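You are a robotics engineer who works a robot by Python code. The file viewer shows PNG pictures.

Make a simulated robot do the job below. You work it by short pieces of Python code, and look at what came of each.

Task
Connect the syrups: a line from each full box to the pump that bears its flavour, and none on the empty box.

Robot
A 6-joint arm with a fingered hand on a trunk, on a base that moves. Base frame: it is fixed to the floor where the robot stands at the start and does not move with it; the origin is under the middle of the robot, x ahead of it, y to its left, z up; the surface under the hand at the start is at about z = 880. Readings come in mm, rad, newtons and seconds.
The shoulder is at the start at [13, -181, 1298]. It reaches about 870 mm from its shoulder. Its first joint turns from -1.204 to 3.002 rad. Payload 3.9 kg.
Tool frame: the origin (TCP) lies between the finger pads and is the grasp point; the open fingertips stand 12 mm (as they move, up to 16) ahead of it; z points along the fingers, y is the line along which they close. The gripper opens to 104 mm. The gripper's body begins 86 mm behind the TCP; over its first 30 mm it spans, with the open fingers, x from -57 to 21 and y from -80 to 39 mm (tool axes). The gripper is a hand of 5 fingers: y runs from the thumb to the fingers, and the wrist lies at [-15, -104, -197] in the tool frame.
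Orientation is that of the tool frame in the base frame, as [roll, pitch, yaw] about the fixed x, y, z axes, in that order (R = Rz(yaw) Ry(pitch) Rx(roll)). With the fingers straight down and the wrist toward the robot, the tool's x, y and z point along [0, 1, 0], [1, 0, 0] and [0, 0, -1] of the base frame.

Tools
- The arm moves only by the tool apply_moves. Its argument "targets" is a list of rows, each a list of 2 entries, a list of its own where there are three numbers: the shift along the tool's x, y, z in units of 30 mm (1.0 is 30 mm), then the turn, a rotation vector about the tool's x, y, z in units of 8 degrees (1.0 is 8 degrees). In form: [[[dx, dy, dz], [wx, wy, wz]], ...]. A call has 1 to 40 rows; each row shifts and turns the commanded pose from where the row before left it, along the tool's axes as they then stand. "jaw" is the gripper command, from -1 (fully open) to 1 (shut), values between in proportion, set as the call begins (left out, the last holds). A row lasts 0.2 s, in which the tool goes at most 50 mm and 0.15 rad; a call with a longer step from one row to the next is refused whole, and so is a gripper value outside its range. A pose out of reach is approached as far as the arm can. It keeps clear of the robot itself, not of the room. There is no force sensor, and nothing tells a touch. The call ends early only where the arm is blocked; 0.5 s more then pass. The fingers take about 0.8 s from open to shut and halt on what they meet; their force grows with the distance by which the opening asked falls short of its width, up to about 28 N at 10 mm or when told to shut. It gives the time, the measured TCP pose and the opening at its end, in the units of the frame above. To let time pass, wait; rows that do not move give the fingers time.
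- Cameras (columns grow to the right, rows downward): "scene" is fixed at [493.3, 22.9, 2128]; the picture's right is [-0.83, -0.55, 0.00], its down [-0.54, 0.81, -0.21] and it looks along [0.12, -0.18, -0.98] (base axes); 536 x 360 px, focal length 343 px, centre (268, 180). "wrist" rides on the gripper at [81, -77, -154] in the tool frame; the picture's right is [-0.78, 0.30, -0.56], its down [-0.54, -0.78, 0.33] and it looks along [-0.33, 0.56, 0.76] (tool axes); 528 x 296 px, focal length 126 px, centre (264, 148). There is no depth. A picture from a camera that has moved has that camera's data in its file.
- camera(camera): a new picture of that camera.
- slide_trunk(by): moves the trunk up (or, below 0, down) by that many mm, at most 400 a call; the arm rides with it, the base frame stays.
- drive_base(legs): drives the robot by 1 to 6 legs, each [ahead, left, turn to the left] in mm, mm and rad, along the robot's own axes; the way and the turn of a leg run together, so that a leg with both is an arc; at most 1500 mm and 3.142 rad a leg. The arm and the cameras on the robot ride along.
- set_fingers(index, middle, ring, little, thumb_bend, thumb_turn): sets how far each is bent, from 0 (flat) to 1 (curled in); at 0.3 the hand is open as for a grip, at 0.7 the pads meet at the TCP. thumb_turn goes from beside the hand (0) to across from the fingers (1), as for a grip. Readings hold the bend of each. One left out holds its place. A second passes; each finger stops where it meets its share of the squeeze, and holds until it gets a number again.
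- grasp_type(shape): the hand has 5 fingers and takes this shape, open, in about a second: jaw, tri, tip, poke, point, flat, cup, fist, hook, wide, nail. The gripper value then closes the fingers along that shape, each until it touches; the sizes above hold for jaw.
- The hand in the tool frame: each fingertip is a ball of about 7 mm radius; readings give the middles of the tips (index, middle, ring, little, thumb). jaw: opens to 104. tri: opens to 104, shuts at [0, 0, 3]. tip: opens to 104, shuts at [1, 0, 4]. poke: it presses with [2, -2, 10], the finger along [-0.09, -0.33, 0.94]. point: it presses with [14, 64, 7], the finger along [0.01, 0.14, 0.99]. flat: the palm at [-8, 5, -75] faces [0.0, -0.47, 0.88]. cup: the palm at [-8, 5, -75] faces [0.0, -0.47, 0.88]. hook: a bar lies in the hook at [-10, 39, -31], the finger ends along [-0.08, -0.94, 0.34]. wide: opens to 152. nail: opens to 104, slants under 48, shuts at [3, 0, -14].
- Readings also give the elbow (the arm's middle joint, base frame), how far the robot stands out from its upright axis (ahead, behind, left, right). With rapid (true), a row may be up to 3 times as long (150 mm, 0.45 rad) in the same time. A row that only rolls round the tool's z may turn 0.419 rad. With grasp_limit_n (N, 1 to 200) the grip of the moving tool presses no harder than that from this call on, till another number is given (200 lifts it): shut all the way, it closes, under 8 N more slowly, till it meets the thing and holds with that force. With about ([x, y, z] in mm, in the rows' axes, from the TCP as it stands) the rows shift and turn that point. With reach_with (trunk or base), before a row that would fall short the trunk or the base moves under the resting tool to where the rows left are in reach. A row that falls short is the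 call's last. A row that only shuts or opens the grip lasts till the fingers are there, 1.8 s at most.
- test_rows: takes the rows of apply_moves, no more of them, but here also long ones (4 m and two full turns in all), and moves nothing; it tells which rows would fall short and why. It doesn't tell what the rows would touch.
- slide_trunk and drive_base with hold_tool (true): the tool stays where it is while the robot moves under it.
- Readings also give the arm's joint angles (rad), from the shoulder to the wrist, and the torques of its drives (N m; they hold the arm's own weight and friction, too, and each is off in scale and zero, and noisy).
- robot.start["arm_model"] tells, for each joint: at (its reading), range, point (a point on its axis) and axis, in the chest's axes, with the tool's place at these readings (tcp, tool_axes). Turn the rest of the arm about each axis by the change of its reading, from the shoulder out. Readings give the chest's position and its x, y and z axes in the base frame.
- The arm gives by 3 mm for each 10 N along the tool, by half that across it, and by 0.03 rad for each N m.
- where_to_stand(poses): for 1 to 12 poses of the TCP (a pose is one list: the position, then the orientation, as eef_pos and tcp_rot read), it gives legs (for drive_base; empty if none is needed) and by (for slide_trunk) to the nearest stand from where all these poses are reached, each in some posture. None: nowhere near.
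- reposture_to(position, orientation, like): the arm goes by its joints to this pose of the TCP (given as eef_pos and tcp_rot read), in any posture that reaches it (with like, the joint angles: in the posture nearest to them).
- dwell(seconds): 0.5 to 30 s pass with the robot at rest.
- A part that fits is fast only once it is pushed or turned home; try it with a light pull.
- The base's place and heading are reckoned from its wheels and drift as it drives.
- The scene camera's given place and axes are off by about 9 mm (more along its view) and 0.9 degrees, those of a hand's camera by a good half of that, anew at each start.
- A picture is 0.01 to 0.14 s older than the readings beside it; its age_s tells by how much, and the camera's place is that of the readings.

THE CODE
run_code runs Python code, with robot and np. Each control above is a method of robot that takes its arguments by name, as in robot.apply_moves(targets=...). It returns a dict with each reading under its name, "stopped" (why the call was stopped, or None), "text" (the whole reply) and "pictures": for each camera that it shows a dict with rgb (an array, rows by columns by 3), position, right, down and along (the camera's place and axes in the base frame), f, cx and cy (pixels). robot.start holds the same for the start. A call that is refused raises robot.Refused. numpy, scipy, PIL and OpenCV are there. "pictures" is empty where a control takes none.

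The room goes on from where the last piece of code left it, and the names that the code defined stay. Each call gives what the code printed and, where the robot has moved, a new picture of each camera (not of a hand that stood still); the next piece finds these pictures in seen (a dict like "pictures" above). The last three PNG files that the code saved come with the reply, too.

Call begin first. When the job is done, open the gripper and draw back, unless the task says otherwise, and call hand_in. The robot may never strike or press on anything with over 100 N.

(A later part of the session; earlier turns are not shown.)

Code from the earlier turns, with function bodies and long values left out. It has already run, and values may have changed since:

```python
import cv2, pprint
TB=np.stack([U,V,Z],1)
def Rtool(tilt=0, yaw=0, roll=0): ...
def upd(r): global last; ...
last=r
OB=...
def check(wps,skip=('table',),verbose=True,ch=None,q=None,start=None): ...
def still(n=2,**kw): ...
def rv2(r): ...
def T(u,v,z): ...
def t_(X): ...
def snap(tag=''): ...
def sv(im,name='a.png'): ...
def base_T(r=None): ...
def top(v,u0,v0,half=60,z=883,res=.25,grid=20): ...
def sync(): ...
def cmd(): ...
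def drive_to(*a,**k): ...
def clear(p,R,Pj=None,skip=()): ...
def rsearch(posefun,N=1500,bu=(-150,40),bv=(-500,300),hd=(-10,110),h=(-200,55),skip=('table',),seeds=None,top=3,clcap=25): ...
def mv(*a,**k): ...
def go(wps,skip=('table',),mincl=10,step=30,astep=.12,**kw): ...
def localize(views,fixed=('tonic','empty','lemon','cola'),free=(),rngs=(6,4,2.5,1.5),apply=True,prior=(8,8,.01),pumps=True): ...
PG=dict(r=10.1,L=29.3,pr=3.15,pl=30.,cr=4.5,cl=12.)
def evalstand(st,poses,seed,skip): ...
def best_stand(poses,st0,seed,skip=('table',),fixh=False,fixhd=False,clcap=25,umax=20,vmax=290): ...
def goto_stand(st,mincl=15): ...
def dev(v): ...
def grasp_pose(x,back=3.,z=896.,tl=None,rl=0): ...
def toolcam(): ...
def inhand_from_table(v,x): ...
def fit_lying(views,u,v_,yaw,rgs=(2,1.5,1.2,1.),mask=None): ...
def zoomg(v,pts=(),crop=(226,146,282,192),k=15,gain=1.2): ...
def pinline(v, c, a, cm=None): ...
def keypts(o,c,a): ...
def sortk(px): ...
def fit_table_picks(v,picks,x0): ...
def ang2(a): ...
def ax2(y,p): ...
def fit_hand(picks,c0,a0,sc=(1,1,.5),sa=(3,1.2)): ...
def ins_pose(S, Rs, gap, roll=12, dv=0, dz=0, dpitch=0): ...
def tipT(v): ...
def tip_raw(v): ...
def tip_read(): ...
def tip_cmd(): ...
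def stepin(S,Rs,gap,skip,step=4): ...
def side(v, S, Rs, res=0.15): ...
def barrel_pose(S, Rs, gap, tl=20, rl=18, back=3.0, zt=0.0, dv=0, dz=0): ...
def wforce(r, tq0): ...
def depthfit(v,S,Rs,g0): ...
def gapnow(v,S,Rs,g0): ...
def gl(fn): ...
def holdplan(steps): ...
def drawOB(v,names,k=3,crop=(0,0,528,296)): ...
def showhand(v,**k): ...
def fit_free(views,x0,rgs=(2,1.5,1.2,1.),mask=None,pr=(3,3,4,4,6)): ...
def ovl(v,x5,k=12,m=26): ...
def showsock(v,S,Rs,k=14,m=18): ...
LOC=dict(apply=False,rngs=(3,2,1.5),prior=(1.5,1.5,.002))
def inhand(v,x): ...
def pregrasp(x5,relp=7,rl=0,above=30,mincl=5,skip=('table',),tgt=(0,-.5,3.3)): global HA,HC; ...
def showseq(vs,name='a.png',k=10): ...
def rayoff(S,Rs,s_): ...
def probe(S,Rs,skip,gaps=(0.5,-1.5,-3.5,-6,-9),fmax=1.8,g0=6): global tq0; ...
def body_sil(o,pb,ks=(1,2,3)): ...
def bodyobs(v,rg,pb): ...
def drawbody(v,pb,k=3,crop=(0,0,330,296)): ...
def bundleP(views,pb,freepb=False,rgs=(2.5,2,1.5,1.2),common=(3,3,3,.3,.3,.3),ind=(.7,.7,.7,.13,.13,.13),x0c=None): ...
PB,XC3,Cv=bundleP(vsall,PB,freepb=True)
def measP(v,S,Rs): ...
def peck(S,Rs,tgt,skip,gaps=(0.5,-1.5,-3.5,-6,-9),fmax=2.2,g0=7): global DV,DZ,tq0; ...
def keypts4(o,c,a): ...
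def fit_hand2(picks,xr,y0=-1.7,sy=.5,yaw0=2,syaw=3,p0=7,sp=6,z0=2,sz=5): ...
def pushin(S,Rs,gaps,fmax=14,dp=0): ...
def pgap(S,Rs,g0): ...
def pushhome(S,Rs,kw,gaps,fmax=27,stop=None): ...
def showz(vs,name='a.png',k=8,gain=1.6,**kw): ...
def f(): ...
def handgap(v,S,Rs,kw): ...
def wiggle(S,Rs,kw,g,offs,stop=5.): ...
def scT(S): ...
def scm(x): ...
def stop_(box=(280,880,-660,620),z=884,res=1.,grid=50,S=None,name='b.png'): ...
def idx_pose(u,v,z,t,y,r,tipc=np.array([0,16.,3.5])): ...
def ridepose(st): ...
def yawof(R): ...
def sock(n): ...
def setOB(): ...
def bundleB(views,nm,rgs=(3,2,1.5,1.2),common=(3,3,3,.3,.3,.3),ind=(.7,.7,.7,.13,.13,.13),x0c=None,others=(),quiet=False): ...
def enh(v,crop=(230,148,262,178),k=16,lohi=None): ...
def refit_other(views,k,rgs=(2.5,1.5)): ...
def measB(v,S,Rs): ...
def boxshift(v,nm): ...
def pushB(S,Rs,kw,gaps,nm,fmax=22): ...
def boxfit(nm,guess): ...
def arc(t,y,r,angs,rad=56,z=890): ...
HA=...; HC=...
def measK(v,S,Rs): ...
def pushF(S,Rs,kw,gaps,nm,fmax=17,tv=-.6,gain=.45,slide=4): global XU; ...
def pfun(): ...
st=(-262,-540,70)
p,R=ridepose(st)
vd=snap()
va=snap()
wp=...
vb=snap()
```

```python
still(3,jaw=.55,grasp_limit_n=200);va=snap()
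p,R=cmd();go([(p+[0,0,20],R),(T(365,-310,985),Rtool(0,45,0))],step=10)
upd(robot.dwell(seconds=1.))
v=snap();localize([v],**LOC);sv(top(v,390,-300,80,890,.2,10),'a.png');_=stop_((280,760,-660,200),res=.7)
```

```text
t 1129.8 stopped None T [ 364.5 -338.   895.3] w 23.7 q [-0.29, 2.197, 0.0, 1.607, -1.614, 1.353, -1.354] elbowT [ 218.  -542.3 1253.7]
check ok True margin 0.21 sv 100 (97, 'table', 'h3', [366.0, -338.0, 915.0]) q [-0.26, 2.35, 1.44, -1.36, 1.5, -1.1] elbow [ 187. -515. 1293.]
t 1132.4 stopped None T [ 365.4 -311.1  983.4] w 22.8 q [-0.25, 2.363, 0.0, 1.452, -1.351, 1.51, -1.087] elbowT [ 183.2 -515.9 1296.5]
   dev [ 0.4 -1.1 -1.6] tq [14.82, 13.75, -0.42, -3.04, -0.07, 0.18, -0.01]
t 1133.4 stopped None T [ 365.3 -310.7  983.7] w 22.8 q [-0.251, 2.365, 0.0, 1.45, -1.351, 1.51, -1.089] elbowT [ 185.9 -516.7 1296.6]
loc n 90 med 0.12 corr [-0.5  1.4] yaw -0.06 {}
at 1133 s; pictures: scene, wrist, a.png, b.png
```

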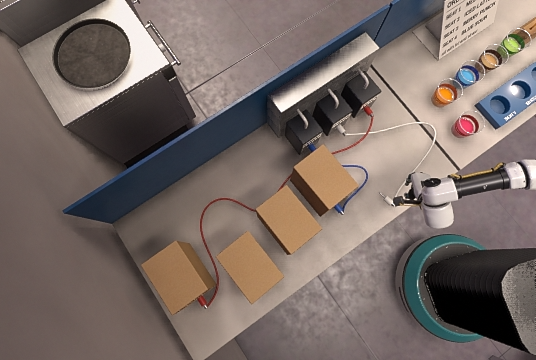

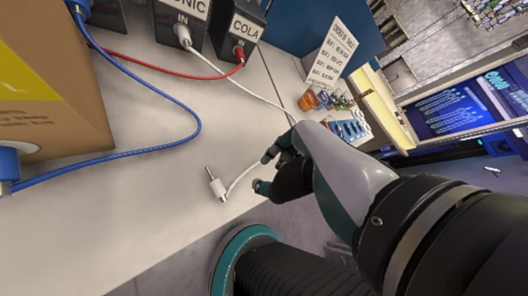

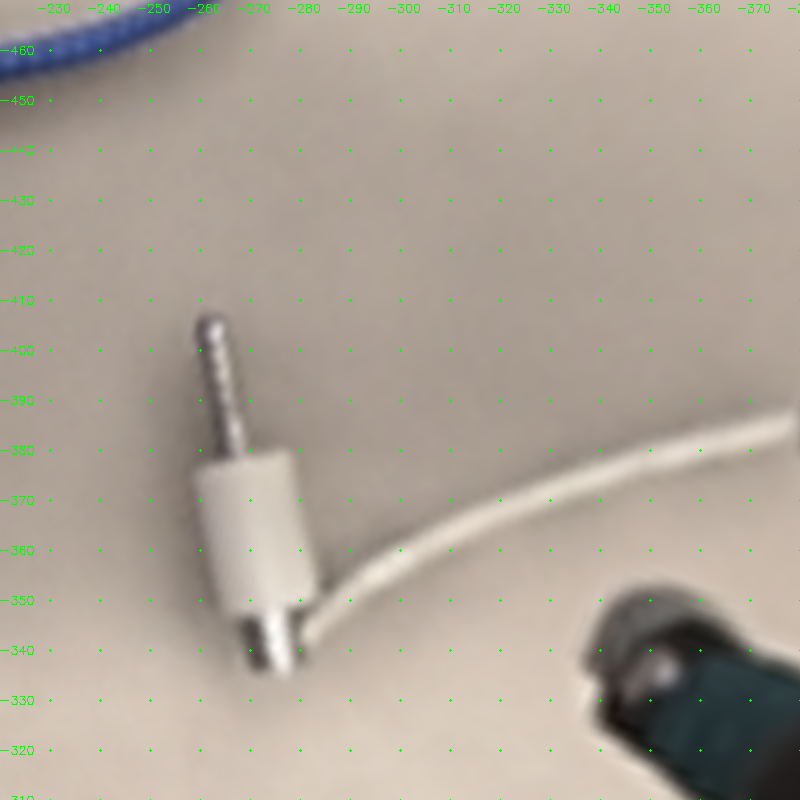

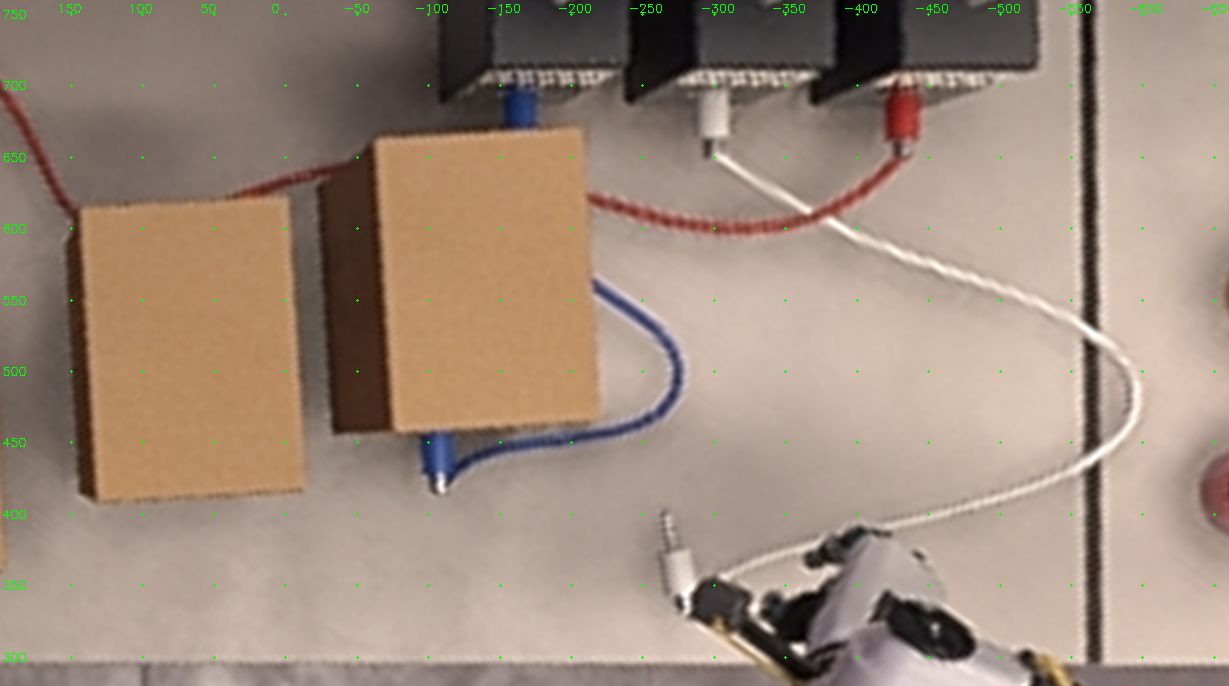

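```python
import inspect
print(base_T(), cmd())
v=snap()
print(type(v), v.keys() if hasattr(v,'keys') else None)
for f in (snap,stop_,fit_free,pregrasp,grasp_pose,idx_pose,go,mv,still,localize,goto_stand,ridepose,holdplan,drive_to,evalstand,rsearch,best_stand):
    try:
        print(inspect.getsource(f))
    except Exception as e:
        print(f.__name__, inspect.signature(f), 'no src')
```

```text
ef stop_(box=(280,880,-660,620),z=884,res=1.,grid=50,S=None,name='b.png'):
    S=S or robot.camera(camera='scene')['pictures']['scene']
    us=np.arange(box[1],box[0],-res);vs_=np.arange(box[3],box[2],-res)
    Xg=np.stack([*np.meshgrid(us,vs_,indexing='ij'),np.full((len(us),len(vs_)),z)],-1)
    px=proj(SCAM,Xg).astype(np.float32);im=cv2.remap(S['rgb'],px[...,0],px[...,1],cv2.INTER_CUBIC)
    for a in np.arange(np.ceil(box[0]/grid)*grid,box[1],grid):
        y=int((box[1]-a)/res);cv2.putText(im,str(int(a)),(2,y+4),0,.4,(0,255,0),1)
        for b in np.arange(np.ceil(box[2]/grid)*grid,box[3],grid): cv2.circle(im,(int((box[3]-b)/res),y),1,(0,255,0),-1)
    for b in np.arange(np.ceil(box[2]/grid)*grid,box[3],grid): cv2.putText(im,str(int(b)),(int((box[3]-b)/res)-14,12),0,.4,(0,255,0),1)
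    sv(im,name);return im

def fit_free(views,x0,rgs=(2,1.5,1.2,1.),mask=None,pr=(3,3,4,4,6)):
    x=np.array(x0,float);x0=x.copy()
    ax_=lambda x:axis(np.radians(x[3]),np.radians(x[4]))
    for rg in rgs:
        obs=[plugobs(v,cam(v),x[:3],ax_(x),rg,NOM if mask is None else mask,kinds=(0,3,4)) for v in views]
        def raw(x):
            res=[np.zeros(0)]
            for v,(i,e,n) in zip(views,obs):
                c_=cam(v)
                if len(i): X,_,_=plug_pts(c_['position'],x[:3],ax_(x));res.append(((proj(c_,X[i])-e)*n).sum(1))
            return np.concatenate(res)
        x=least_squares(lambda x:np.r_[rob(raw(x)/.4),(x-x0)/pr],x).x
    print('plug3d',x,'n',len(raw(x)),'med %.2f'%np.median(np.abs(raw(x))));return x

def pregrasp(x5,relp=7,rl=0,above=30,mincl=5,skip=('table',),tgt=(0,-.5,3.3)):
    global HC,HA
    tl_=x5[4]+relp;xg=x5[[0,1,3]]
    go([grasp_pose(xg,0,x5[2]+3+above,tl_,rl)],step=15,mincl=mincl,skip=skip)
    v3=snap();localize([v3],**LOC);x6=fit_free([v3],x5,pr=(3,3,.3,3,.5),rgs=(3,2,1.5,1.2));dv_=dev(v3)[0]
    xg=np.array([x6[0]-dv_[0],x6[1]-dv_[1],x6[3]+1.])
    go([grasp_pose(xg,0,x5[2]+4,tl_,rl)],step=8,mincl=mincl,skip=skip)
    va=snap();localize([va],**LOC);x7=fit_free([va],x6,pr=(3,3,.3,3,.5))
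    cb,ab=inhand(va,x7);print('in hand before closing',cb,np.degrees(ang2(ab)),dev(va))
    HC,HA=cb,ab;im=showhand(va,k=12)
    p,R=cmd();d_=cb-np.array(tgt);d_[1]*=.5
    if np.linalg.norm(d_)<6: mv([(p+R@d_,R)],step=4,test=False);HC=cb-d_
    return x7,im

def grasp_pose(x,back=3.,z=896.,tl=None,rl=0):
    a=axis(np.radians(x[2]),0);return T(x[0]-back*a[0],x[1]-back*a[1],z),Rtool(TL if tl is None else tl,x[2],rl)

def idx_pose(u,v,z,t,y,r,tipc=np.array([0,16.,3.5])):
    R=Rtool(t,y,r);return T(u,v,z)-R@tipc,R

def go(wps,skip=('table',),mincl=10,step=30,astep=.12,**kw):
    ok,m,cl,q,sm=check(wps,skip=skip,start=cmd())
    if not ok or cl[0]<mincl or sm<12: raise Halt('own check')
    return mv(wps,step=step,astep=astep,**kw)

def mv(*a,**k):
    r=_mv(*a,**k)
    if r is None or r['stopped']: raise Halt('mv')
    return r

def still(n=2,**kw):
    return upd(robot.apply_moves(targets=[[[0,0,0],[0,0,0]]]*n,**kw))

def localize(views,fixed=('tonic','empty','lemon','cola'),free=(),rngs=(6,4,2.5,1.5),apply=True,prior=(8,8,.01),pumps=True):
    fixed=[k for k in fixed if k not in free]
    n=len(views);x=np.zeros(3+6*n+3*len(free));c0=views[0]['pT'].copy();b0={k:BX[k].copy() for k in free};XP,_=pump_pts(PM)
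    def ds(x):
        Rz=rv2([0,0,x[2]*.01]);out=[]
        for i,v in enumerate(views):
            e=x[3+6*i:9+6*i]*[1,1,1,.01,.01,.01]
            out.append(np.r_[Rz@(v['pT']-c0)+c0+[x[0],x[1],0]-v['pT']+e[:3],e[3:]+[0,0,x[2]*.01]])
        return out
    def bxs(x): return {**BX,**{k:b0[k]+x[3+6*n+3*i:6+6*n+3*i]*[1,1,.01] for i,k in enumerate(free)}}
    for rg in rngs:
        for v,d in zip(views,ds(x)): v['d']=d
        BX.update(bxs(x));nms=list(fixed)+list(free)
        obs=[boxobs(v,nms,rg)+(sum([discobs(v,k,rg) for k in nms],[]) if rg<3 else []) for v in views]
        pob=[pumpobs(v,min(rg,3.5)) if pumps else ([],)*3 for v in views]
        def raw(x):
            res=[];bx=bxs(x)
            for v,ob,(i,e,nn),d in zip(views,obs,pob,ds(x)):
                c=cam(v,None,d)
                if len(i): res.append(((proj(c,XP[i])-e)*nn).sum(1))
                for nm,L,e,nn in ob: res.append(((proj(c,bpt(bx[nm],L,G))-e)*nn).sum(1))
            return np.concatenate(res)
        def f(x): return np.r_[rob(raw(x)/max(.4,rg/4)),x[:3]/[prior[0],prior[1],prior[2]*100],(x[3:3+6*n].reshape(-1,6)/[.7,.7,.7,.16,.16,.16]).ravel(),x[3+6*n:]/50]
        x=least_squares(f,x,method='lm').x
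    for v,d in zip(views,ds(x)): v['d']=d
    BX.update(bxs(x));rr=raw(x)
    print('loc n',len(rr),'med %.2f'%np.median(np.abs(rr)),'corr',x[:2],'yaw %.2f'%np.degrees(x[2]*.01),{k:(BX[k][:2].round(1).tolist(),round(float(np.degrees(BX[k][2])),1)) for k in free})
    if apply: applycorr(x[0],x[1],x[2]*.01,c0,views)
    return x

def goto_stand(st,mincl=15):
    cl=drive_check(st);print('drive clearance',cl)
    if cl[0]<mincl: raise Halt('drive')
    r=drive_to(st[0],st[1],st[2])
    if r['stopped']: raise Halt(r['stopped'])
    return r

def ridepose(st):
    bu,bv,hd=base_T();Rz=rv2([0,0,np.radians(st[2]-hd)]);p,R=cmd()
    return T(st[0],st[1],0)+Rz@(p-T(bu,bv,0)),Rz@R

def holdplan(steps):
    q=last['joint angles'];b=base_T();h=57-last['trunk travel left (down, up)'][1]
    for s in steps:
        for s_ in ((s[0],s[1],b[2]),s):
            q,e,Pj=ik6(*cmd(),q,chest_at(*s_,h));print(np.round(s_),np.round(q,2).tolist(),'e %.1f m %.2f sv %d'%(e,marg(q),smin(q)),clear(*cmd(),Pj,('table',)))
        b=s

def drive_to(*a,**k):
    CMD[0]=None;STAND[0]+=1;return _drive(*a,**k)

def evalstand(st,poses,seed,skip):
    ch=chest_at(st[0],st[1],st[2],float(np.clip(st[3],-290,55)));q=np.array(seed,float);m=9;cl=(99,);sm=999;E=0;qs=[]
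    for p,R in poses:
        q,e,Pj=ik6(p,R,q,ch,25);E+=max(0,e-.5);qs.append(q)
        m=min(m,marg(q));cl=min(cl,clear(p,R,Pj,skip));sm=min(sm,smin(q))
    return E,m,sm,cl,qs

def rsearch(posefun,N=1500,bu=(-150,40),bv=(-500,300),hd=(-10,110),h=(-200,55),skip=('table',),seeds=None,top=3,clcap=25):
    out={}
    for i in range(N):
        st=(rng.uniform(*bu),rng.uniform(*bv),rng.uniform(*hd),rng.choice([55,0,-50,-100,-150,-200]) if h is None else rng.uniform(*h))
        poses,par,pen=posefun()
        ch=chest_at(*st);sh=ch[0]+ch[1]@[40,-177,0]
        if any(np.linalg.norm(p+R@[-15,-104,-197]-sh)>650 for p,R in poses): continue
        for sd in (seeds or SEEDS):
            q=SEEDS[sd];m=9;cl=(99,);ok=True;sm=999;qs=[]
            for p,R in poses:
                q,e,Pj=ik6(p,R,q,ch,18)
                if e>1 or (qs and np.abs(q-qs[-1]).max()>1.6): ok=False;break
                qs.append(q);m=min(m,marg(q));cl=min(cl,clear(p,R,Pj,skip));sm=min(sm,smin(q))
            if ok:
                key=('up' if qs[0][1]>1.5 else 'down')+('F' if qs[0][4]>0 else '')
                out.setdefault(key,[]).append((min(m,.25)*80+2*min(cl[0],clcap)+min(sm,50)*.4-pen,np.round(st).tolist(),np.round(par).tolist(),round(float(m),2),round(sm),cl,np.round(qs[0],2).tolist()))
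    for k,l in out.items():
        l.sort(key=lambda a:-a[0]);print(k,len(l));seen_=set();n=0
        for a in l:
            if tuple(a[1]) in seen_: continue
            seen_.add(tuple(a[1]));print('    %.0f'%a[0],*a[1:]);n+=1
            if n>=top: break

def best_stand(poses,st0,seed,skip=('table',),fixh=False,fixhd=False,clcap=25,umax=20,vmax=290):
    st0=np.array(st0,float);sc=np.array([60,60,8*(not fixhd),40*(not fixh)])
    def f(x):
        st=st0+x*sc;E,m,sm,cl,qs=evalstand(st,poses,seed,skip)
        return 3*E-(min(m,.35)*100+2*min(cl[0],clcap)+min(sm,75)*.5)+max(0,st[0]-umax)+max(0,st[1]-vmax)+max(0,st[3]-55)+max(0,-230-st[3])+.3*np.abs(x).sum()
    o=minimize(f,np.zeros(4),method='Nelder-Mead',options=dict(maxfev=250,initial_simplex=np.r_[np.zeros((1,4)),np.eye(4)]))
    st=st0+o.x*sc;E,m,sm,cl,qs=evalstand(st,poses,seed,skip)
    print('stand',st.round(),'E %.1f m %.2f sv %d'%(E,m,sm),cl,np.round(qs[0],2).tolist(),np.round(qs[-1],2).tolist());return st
at 1133 s; pictures: none, as the robot has not moved
```

```python
print(base_T(), t_(cmd()[0]))
v=snap()
localize([v],**LOC)
x5=fit_free([v],[363,-271,890,11,0],pr=(6,6,.3,8,.5),rgs=(5,3,2,1.5,1.2))
im=stop_((280,620,-640,200),res=.7)
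sv(cv2.resize(v['rgb'],None,fx=2.5,fy=2.5,interpolation=cv2.INTER_CUBIC),'a.png')
```

```text
(-259.94050901603157, -547.2648866532384, 70.2857055523345) [ 365. -310.  985.]
loc n 88 med 0.10 corr [-0.6  1.5] yaw -0.08 {}
plug3d [ 363.5 -270.2  890.    13.5    0. ] n 25 med 0.17
at 1133 s; pictures: b.png, a.png
```

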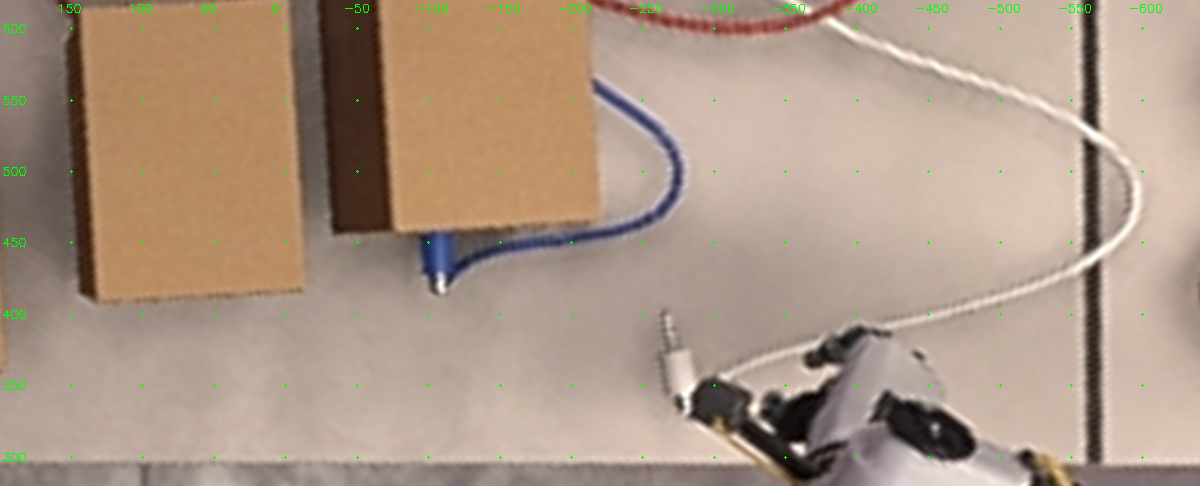

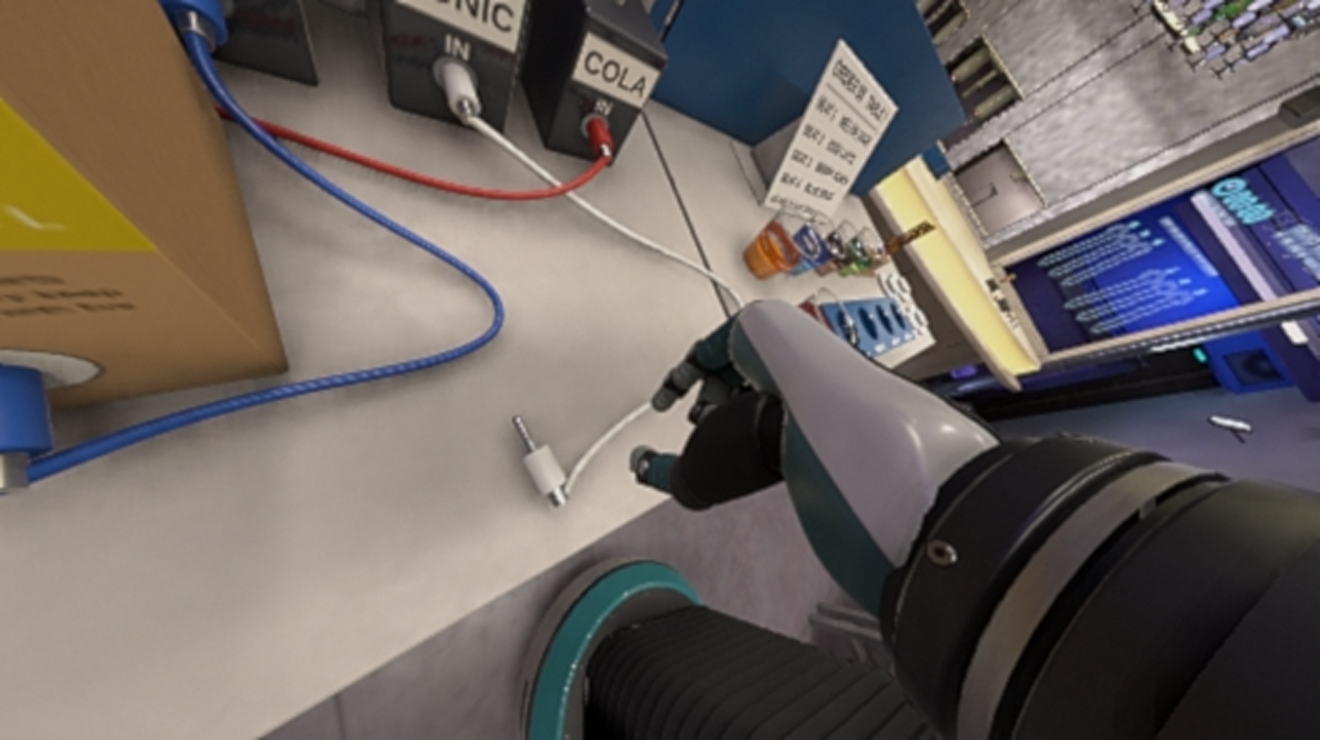

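```python
sv(top(v,360,-285,half=70,z=888,res=.2),'a.png')
print(PG, PB)
```

```text
{'r': 10.1, 'L': 29.3, 'pr': 3.15, 'pl': 30.0, 'cr': 4.5, 'cl': 12.0} [ 44.8  97.  129.8   5.3]
at 1133 s; pictures: a.png
```

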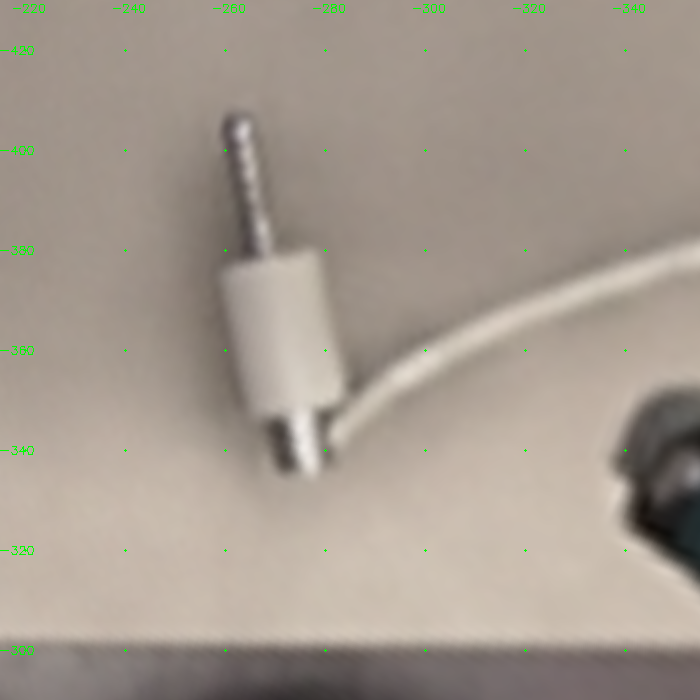

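```python
print(HC,HA,np.degrees(ang2(HA)))
print(OB)
xg=x5[[0,1,3]]
check([grasp_pose(xg,-4,950,5,0),grasp_pose(xg,-4,894,5,0)],start=cmd())
S,Rs=sock('tonic');print(S,Rs.round(3))
HC=np.array([-4,-1,3.]);HA=ax2(*np.radians([-.5,5]))
kw=dict(tl=27,rl=14,back=3,zt=3,dv=0,dz=0)
poses=[ins_pose(S,Rs,g,12) for g in (72,28,-18)]+[barrel_pose(S,Rs,g,**kw) for g in (12,-5)]
for p,R in poses: print(t_(p).round(),clear(p,R,None,('table',)),clear(p,R,None,('table','tonic')))
for st in [(-258,-163,86,-155),(-290,-4,61,-156),(-320,-252,85,-193),(-280,-200,80,-170)]:
    E,m,sm,cl,qs=evalstand(st,poses,last['joint angles'],('table','tonic'));print(st,E,round(m,2),round(sm),cl,np.round(qs[0],2),np.round(qs[-1],2))
print(last['joint angles'])
```

```text
[ 1.2 -0.8  2.5] [ 1.  -0.   0.1] [-0.3  5. ]
{'tonic': ([417.79129954027144, 19.60088111536139, 880.0025409266095], [599.1936720663507, 152.5606231119023, 1069.0753248398098]), 'empty': ([369.67384184060023, 197.52980799133198, 880.0025409266095], [421.79305812986865, 323.7516097355222, 1069.0753248398098]), 'cola': ([476.2611210317437, 401.4505864444349, 880.0025409266095], [652.1889312748065, 526.4753068452516, 1069.0753248398098]), 'p1': ([687, np.float64(-196.16700938826347), 880], [785, np.float64(-108.16700938826347), 1010]), 'p2': ([687, np.float64(-326.11125113634733), 880], [785, np.float64(-238.11125113634733), 1010]), 'p3': ([687, np.float64(-456.0554928844312), 880], [785, np.float64(-368.0554928844312), 1010]), 'rack': ([783, -478, 880], [868, -82, 1127]), 'back': ([868, -2000, 880], [890, 596, 1180]), 'left': ([-2000, 612, 0], [2000, 700, 2500]), 'table': ([298, -2000, 850], [868, 596, 880]), 'cups': ([370, -1100, 880], [620, -630, 1010]), 'pipe1': ([718, -164, 1010], [785, -140, 1075]), 'pipe2': ([718, -294, 1010], [785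, -270, 1075]), 'pipe3': ([718, -424, 1010], [785, -400, 1075]), 'empty1': ([413.2841475911402, 200.5415439882853, 880.0025409266095], [482.8474861806246, 327.9680401312569, 1069.0753248398098]), 'empty2': ([474.3385756418962, 204.75797438401997, 880.0025409266095], [552.6239753814887, 332.7868177263822, 1069.0753248398098]), 'lemon': ([458.1774624661995, -155.5130786835934, 880.0025409266095], [640.5713697358518, -21.084632120309394, 1069.0753248398098])}
check ok True margin 0.06 sv 124 (20, 'lemon', 'h8', [367.0, -269.0, 894.0]) q [-0.71, 2.49, 1.14, -0.99, 1.48, -0.68] elbow [ 187. -411. 1239.]
[421.2  81.3 924.3] [[ 1.  -0.1  0. ]
 [ 0.1  1.   0. ]
 [ 0.   0.   1. ]]
[309.  73. 927.] (36, 'tonic', 'h8') (36, 'tonic', 'h8')
[352.  76. 927.] (21, 'tonic', 'h8') (21, 'tonic', 'h8')
[398.  78. 927.] (0, 'tonic', 'h1') (4, 'tonic', 'h3')
[390.  79. 927.] (19, 'tonic', 'h11') (42, 'tonic', 'h8')
[407.  80. 927.] (2, 'tonic', 'h11') (27, 'tonic', 'h3')
(-258, -163, 86, -155) 464.96722879675985 0.0 22 (4, 'tonic', 'h3') [ 0.6  1.2  1.6 -2.1  2.  -0.1] [-0.4  2.   1.5 -1.5  1.4  0.1]
(-290, -4, 61, -156) 0 0.43 69 (4, 'tonic', 'h3') [-0.2  2.   1.7 -1.4  1.6 -0.4] [-0.3  2.1  1.6 -1.6  1.3 -0.2]
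(-320, -252, 85, -193) 0 0.35 57 (4, 'tonic', 'h3') [-0.3  2.   1.1 -1.2  1.7 -0.5] [-0.5  2.1  1.  -1.4  1.4 -0.3]
(-280, -200, 80, -170) 0 0.4 86 (4, 'tonic', 'h3') [-0.3  2.   1.4 -1.3  1.6 -0.3] [-0.4  2.1  1.3 -1.5  1.4 -0.1]
[-0.251, 2.365, 0.0, 1.45, -1.351, 1.51, -1.089]
at 1133 s; pictures: none, as the robot has not moved
```

```python
gp=[grasp_pose(xg,-4,950,5,0),grasp_pose(xg,-4,894,5,0),(T(345,-270,930),Rtool(5,3,12))]
for st in [(-260,-547,70,-195),(-260,-547,80,-195),(-260,-547,85,-205),(-260,-530,85,-210),(-240,-540,85,-200),(-270,-520,80,-215)]:
    E,m,sm,cl,qs=evalstand(st,[cmd()]+gp,last['joint angles'],('table',));print(st,E,round(m,2),round(sm),cl,np.round(qs[0],2),np.round(qs[2],2))
```

```text
(-260, -547, 70, -195) 0 0.05 125 (20, 'lemon', 'h8') [-0.3  2.4  1.4 -1.3  1.5 -1.1] [-0.7  2.5  1.1 -1.   1.5 -0.7]
(-260, -547, 80, -195) 0 0.08 45 (20, 'lemon', 'h8') [ 0.2  1.9  1.5 -1.8  1.9 -1.1] [-0.5  2.2  1.2 -1.3  1.6 -0.6]
(-260, -547, 85, -205) 651.7734522522156 0.0 0 (20, 'lemon', 'h8') [ 0.9  1.4  1.6 -2.5  2.  -1.5] [ 0.7  1.3  1.4 -2.5  2.  -0.9]
(-260, -530, 85, -210) 241.4575566677724 0.0 17 (20, 'lemon', 'h8') [ 0.3  2.   1.6 -1.7  1.9 -1. ] [-0.   1.8  1.3 -1.7  1.9 -0.6]
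(-240, -540, 85, -200) 311.98746460391675 0.0 11 (20, 'lemon', 'h8') [ 0.2  2.   1.6 -1.7  2.  -0.9] [-0.2  1.9  1.4 -1.6  1.8 -0.5]
(-270, -520, 80, -215) 98.84982776892136 0.0 42 (20, 'lemon', 'h8') [ 0.3  1.9  1.5 -1.9  2.  -1.2] [-0.3  2.   1.3 -1.4  1.7 -0.6]
at 1133 s; pictures: none, as the robot has not moved
```

```python
go([grasp_pose(xg,-4,965,5,0)],step=15,astep=.1)
upd(robot.grasp_type(shape='tri'));still(3,jaw=.36)
b=base_T();holdplan([(b[0],b[1],76)])
drive_to(b[0],b[1],76,hold_tool=True);sync()
v=snap();localize([v],**LOC)
x5=fit_free([v],x5,pr=(4,4,.3,5,.5),rgs=(4,3,2,1.5,1.2));print(t_(cmd()[0]),dev(v))
sv(top(v,360,-285,half=70,z=888,res=.2),'a.png')
```

```text
check ok True margin 0.06 sv 123 (57, 'lemon', 'h8', [367.0, -269.0, 965.0]) q [-0.58, 2.51, 1.11, -1.01, 1.61, -0.75] elbow [ 177. -427. 1269.]
t 1135.1 stopped None T [ 366.5 -269.1  963.7] w 22.8 q [-0.569, 2.515, 0.0, 1.119, -1.005, 1.623, -0.738] elbowT [ 176.3 -431.5 1270.5]
   dev [-0.9  0.2 -1.3] tq [19.48, 11.1, -0.39, -4.03, 0.1, 0.38, -0.04]
t 1136.0 stopped None T [ 365.7 -268.4  964.2] w 94.0 q [-0.567, 2.515, 0.0, 1.122, -1.007, 1.623, -0.738] elbowT [ 178.  -429.6 1271.5]
t 1138.0 stopped None T [ 365.7 -268.4  964.2] w 30.8 q [-0.567, 2.515, 0.0, 1.122, -1.007, 1.623, -0.738] elbowT [ 178.  -429.6 1271.5]
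[-260. -547.   70.] [-0.58, 2.51, 1.12, -1.0, 1.61, -0.74] e 0.1 m 0.06 sv 124 (57, 'lemon', 'h8')
[-260. -547.   76.] [-0.46, 2.34, 1.18, -1.15, 1.67, -0.69] e 0.2 m 0.23 sv 120 (57, 'lemon', 'h8')
t 1139.5 stopped None T [ 366.6 -269.9  965.6] w 30.8 q [-0.442, 2.342, 0.0, 1.183, -1.157, 1.686, -0.682] elbowT [ 190.3 -444.2 1264. ]
base [-263.2 -543.7   76. ]
loc n 55 med 0.11 corr [-1.1  2. ] yaw -0.02 {}
plug3d [ 363.  -269.   890.     9.3    0. ] n 15 med 0.14
[ 367.5 -269.5  964.9] (array([-0.8,  2.6, -0.6]), array([ 0., -0.,  0.]))
at 1139 s; pictures: scene, wrist, a.png
```

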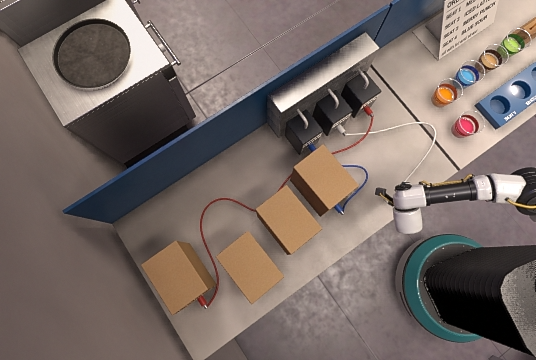

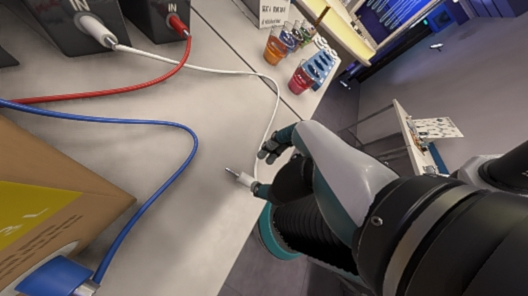

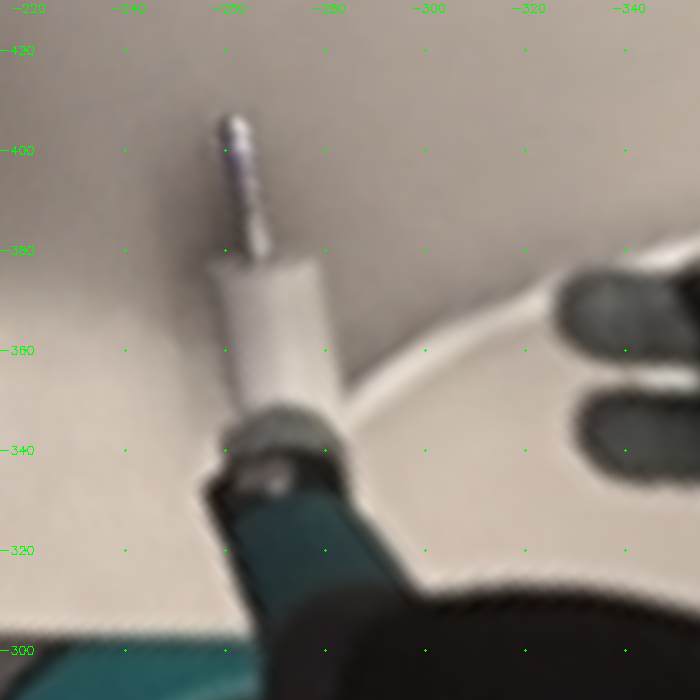

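```python
FO=3.5
xg=x5[[0,1,3]]+[0,0,1.]
go([grasp_pose(xg,-FO,910,5,0)],step=12,mincl=5)
v3=snap();localize([v3],**LOC);x6=fit_free([v3],x5,pr=(3,3,.3,3,.5),rgs=(3,2,1.5,1.2));print(dev(v3))
cb,ab=inhand(v3,x6);print(cb,np.degrees(ang2(ab)),last['fingertips'])
sv(top(v3,360,-285,half=70,z=888,res=.2),'a.png')
```

```text
check ok True margin 0.24 sv 117 (18, 'lemon', 'h8', [366.0, -268.0, 910.0]) q [-0.57, 2.32, 1.17, -1.11, 1.59, -0.61] elbow [ 202. -421. 1238.]
t 1140.8 stopped None T [ 366.  -269.9  909. ] w 30.8 q [-0.565, 2.33, 0.0, 1.182, -1.112, 1.593, -0.602] elbowT [ 199.7 -424.7 1243.1]
   dev [-0.4 -1.5 -1. ] tq [18.38, 12.88, -0.35, -3.33, 0.03, 0.37, 0.0]
loc n 13 med 0.10 corr [-0.4  1.4] yaw -0.06 {}
plug3d [ 364.2 -270.   890.    10.5    0. ] n 23 med 0.19
(array([0.2, 1. , 0.3]), array([-0. ,  0.1,  0.1]))
[-4.5  2.2 20. ] [-0.1  4.9] [[9.3, 22.7, 3.3], [-8.5, 24.0, 4.0], [-24.7, -6.8, -55.0], [-35.7, -7.8, -62.0], [-0.1, -24.0, 2.6]]
at 1141 s; pictures: scene, wrist, a.png
```

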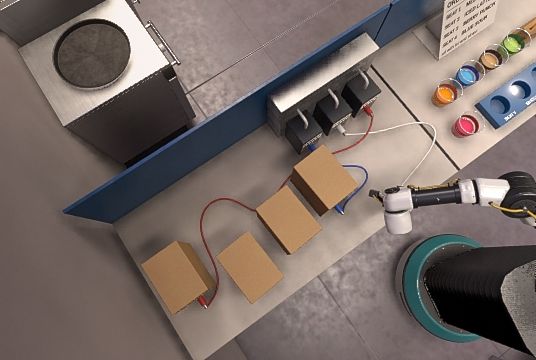

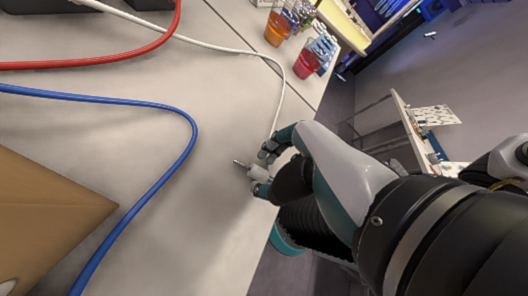

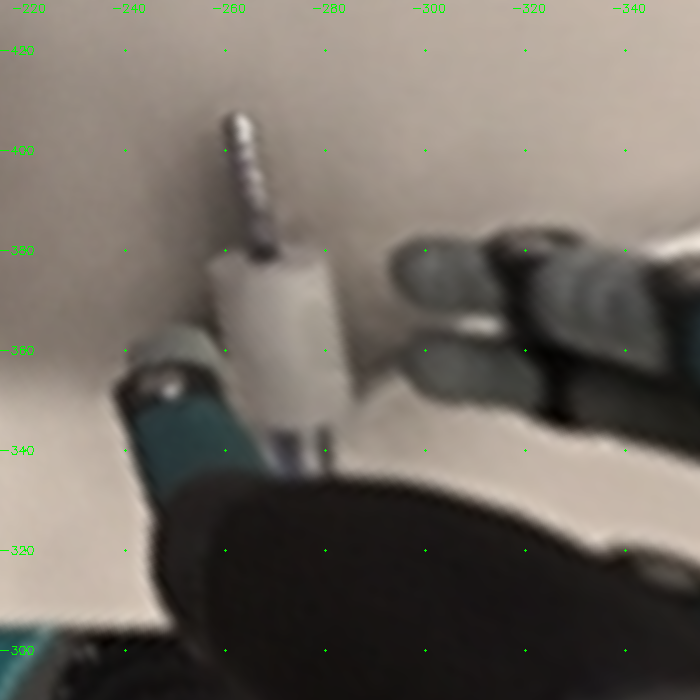

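```python
p,R=cmd()
go([(p+[0,0,-16],R)],step=5,mincl=5)
va=snap();localize([va],**LOC);x7=fit_free([va],x6,pr=(3,3,.3,3,.5))
cb,ab=inhand(va,x7);print('in hand',cb,np.degrees(ang2(ab)),dev(va),last['fingertips'])
HC,HA=cb,ab;im=showhand(va,k=12);sv(im,'b.png')
sv(top(va,360,-285,half=70,z=888,res=.2),'a.png')
```

```text
check ok True margin 0.24 sv 117 (16, 'lemon', 'h8', [366.0, -268.0, 894.0]) q [-0.61, 2.32, 1.17, -1.11, 1.56, -0.6] elbow [ 204. -417. 1232.]
t 1142.0 stopped None T [ 366.3 -268.8  893.4] w 30.8 q [-0.602, 2.328, 0.0, 1.182, -1.103, 1.56, -0.592] elbowT [ 200.3 -420.6 1235.7]
   dev [-0.1 -0.4 -0.6] tq [17.75, 11.92, -0.41, -3.24, -0.04, 0.35, -0.04]
loc n 9 med 0.13 corr [-1.  1.] yaw -0.02 {}
plug3d [ 361.1 -273.1  890.1    8.6    0. ] n 23 med 0.24
in hand [-7.2  4.5  3.1] [1.8 4.9] (array([ 0.6,  1. , -0.2]), array([0. , 0.1, 0.1])) [[9.3, 22.7, 3.3], [-8.5, 24.0, 4.0], [-24.7, -6.8, -55.0], [-35.7, -7.8, -62.0], [-0.1, -24.0, 2.6]]
at 1142 s; pictures: scene, wrist, b.png, a.png
```

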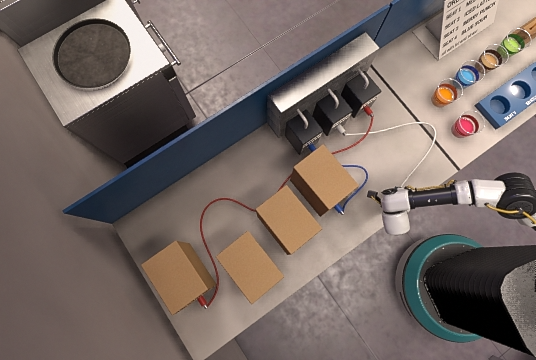

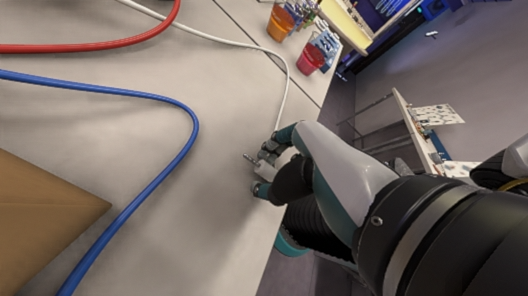

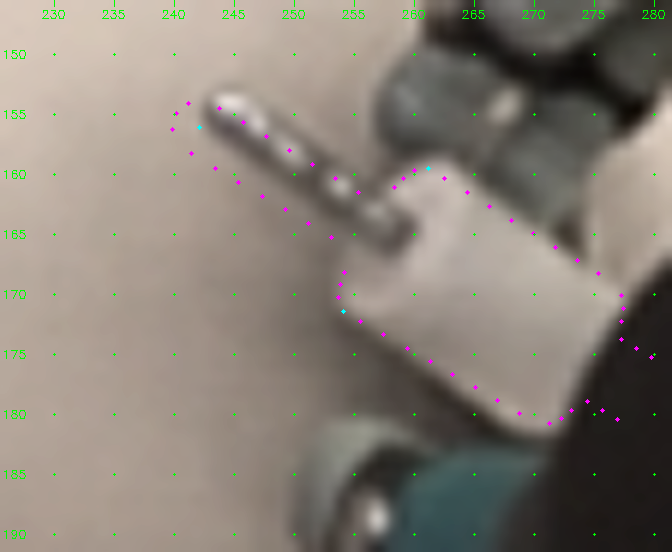

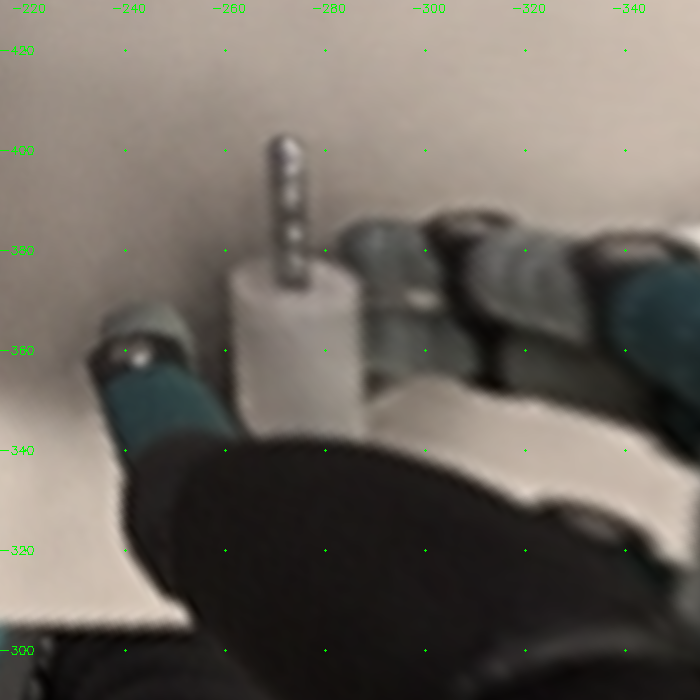

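```python
p,R=cmd()
def rot_about(p,R,c,deg):
    Rz=rv2([0,0,np.radians(deg)]);return c+Rz@(p-c),Rz@R
cc=p+R@np.array([-33,0,3.])
for dg in (20,28,35): check([rot_about(p+[0,0,1.5],R,cc,dg)],start=cmd())
mv([(p+R@np.array([0,2.,0]),R)],step=4,test=False)
still(4,jaw=.7)
v=snap();print(last['fingertips'])
HC=np.array([-8,0,3.]);HA=ax2(*np.radians([0,5]));sv(showhand(v,k=12),'b.png')
```

```text
check ok True margin 0.24 sv 119 (22, 'lemon', 'h8', [366.0, -266.0, 894.0]) q [-0.51, 2.32, 1.34, -1.29, 1.43, -0.75] elbow [ 201. -432. 1248.]
check ok True margin 0.24 sv 119 (22, 'lemon', 'h8', [365.0, -266.0, 894.0]) q [-0.47, 2.31, 1.4, -1.36, 1.38, -0.81] elbow [ 201. -441. 1253.]
check ok True margin 0.24 sv 119 (23, 'lemon', 'h8', [365.0, -266.0, 894.0]) q [-0.43, 2.29, 1.46, -1.43, 1.34, -0.86] elbow [ 203. -450. 1255.]
t 1142.9 stopped None T [ 365.5 -270.2  894.5] w 31.4 q [-0.595, 2.323, 0.0, 1.19, -1.11, 1.562, -0.588] elbowT [ 203.7 -422.4 1235. ]
   dev [-1.3  0.2  0.5] tq [17.2, 12.59, -0.41, -3.27, 0.1, 0.43, -0.01]
t 1144.9 stopped None T [ 365.6 -270.1  894.2] w 17.5 q [-0.595, 2.323, 0.0, 1.19, -1.11, 1.562, -0.588] elbowT [ 203.7 -422.4 1235. ]
[[8.9, 14.5, 3.8], [-9.4, 15.3, 4.0], [-25.5, -5.8, -63.4], [-36.5, -6.0, -69.1], [-0.1, -16.1, 3.3]]
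at 1145 s; pictures: scene, wrist, b.png
```

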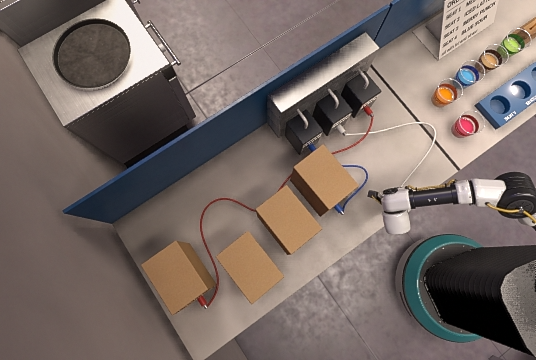

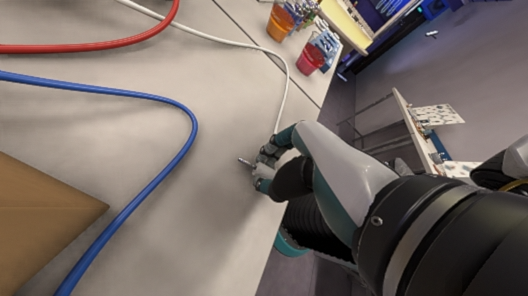

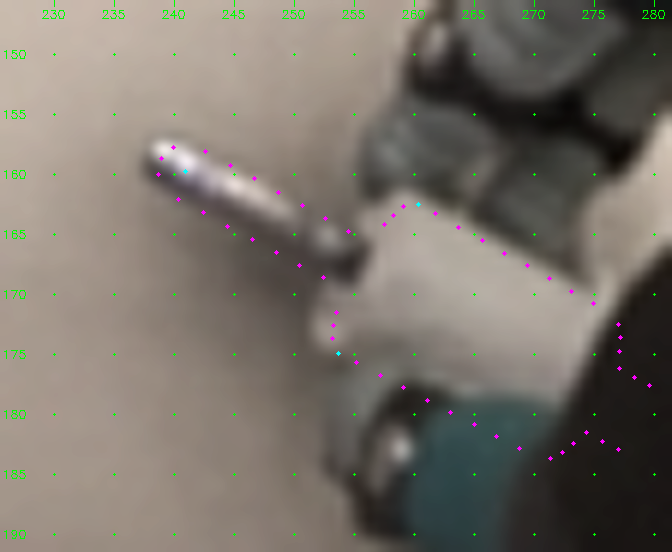

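```python
p,R=cmd();cc=p+R@np.array([-32,0,3.])
p1,R1=rot_about(p+[0,0,1.5],R,cc,33);p1=p1+TB@np.array([15,0,0])
go([(p+[0,0,1.5],R),(p1,R1)],step=5,astep=.06,mincl=5)
mv([(p1-[0,0,1.7],R1)],step=3,test=False)
v=snap();HC=np.array([-6,0,3.]);im1=showhand(v,k=8)
still(3,jaw=.5)
v=snap();im2=showhand(v,k=8);print(last['fingertips'])
sv(np.hstack([im1,im2]),'b.png')
```

```text
check ok True margin 0.25 sv 116 (17, 'lemon', 'h8', [367.0, -270.0, 896.0]) q [-0.45, 2.27, 1.4, -1.42, 1.35, -0.89] elbow [ 206. -450. 1249.]
t 1147.6 stopped None T [ 373.3 -255.3  896.4] w 15.9 q [-0.447, 2.288, 0.0, 1.403, -1.412, 1.354, -0.88] elbowT [ 202.5 -452.3 1252.1]
   dev [-0.3 -1.   0.9] tq [15.99, 14.36, -0.41, -3.24, -0.05, 0.27, 0.07]
t 1148.4 stopped None T [ 373.9 -254.3  892.9] w 17.1 q [-0.449, 2.285, 0.0, 1.405, -1.415, 1.353, -0.876] elbowT [ 205.  -452.5 1253.1]
   dev [ 0.2  0.1 -0.9] tq [16.5, 13.6, -0.42, -2.94, -0.14, 0.35, -0.03]
t 1150.1 stopped None T [ 373.8 -253.9  893. ] w 24.7 q [-0.45, 2.286, 0.0, 1.405, -1.412, 1.353, -0.876] elbowT [ 204.1 -449.4 1255.3]
[[9.3, 20.5, 3.6], [-7.8, 19.9, 3.3], [-25.4, -6.8, -55.6], [-36.2, -7.5, -62.1], [0.2, -20.7, 2.2]]
at 1150 s; pictures: scene, wrist, b.png
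```

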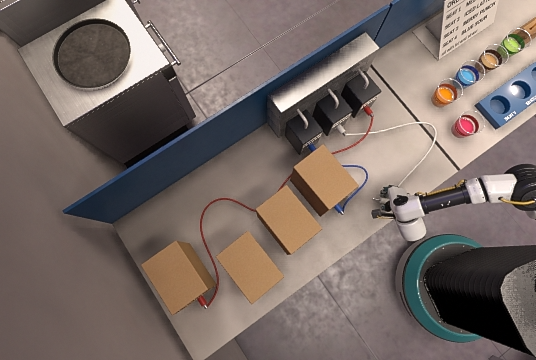

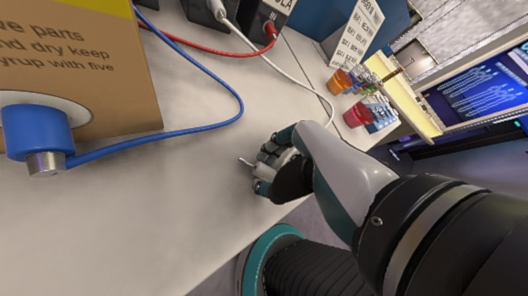

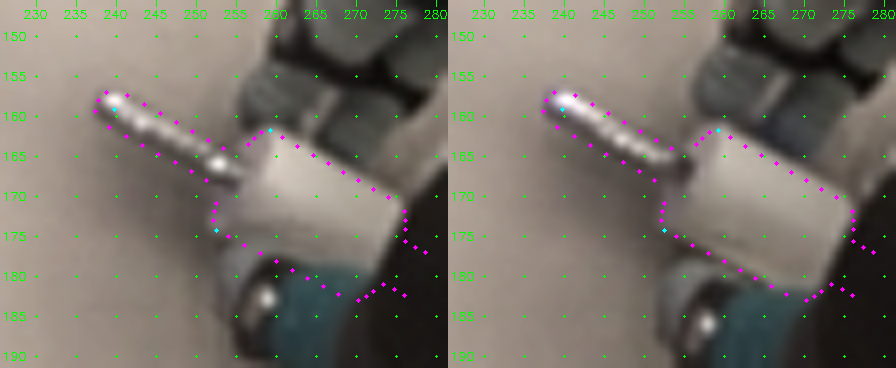

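```python
p,R=cmd();a=R@HA;a[2]=0
mv([(p-a*6.5,R)],step=2.5,test=False)
v=snap();HC=np.array([0,0,3.]);im1=showhand(v,k=12);sv(im1,'b.png')
```

```text
t 1151.0 stopped None T [ 368.3 -259.4  895. ] w 24.7 q [-0.428, 2.272, 0.0, 1.435, -1.431, 1.363, -0.859] elbowT [ 204.4 -456.9 1252.1]
   dev [-0.7 -0.7  1.2] tq [16.25, 13.98, -0.33, -2.81, -0.16, 0.31, 0.05]
at 1151 s; pictures: scene, wrist, b.png
```

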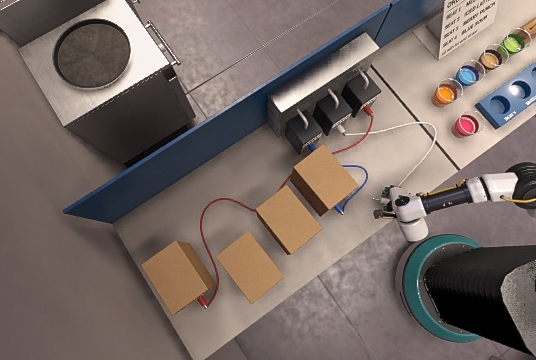

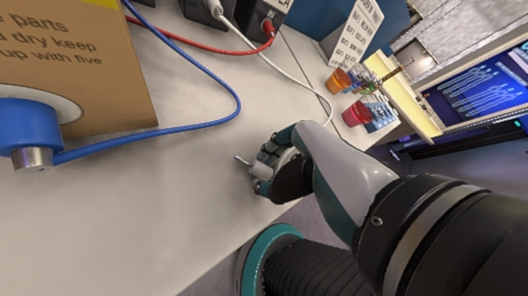

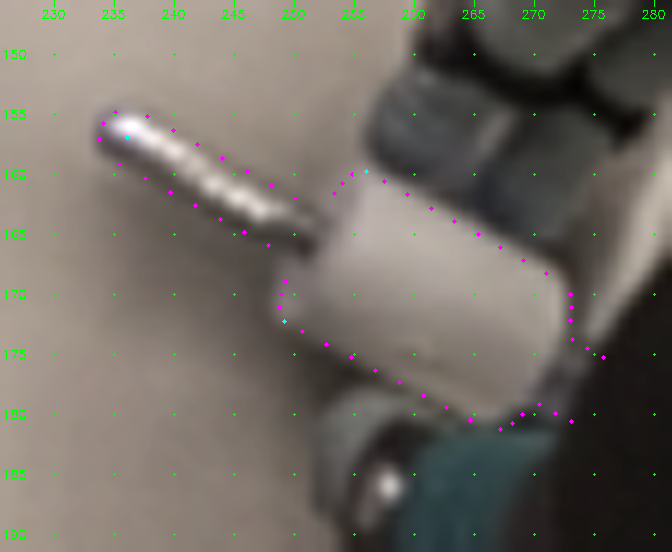

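```python
p,R=cmd()
mv([(p-[0,0,1.],R)],step=2.5,test=False)
still(4,jaw=.82)
v=snap();im1=showhand(v,k=8);print(last['fingertips'])
p,R=cmd()
go([(p+[0,0,30],R)],step=5,mincl=5)
v=snap();im2=showhand(v,k=8);print(last['fingertips'])
sv(np.hstack([im1,im2]),'b.png')
```

```text
t 1151.7 stopped None T [ 367.6 -259.5  893.4] w 25.0 q [-0.429, 2.272, 0.0, 1.436, -1.433, 1.363, -0.855] elbowT [ 204.4 -456.9 1252.1]
   dev [-1.3 -0.7  0.6] tq [15.38, 13.5, -0.44, -3.18, -0.11, 0.24, -0.02]
t 1153.5 stopped None T [ 368.1 -259.4  893.3] w 15.0 q [-0.429, 2.272, 0.0, 1.435, -1.433, 1.361, -0.857] elbowT [ 206.5 -455.1 1254.9]
[[7.9, 14.3, 4.0], [-7.9, 16.0, 3.8], [-24.9, -7.6, -63.9], [-36.1, -6.5, -68.5], [-0.5, -16.0, 3.1]]
check ok True margin 0.30 sv 115 (73, 'lemon', 'h8', [369.0, -259.0, 908.0]) q [-0.36, 2.26, 1.43, -1.44, 1.42, -0.91] elbow [ 204. -466. 1259.]
t 1155.4 stopped None T [ 368.9 -259.7  921.8] w 15.1 q [-0.36, 2.276, 0.0, 1.433, -1.429, 1.422, -0.897] elbowT [ 202.5 -469.1 1263.7]
   dev [-0.1 -0.9 -1. ] tq [15.37, 15.1, -0.5, -3.11, -0.1, 0.25, -0.02]
[[8.3, 13.6, 4.3], [-9.4, 14.9, 4.5], [-25.1, -3.2, -66.2], [-36.9, -6.2, -70.5], [-1.4, -15.8, 2.5]]
at 1155 s; pictures: scene, wrist, b.png
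```

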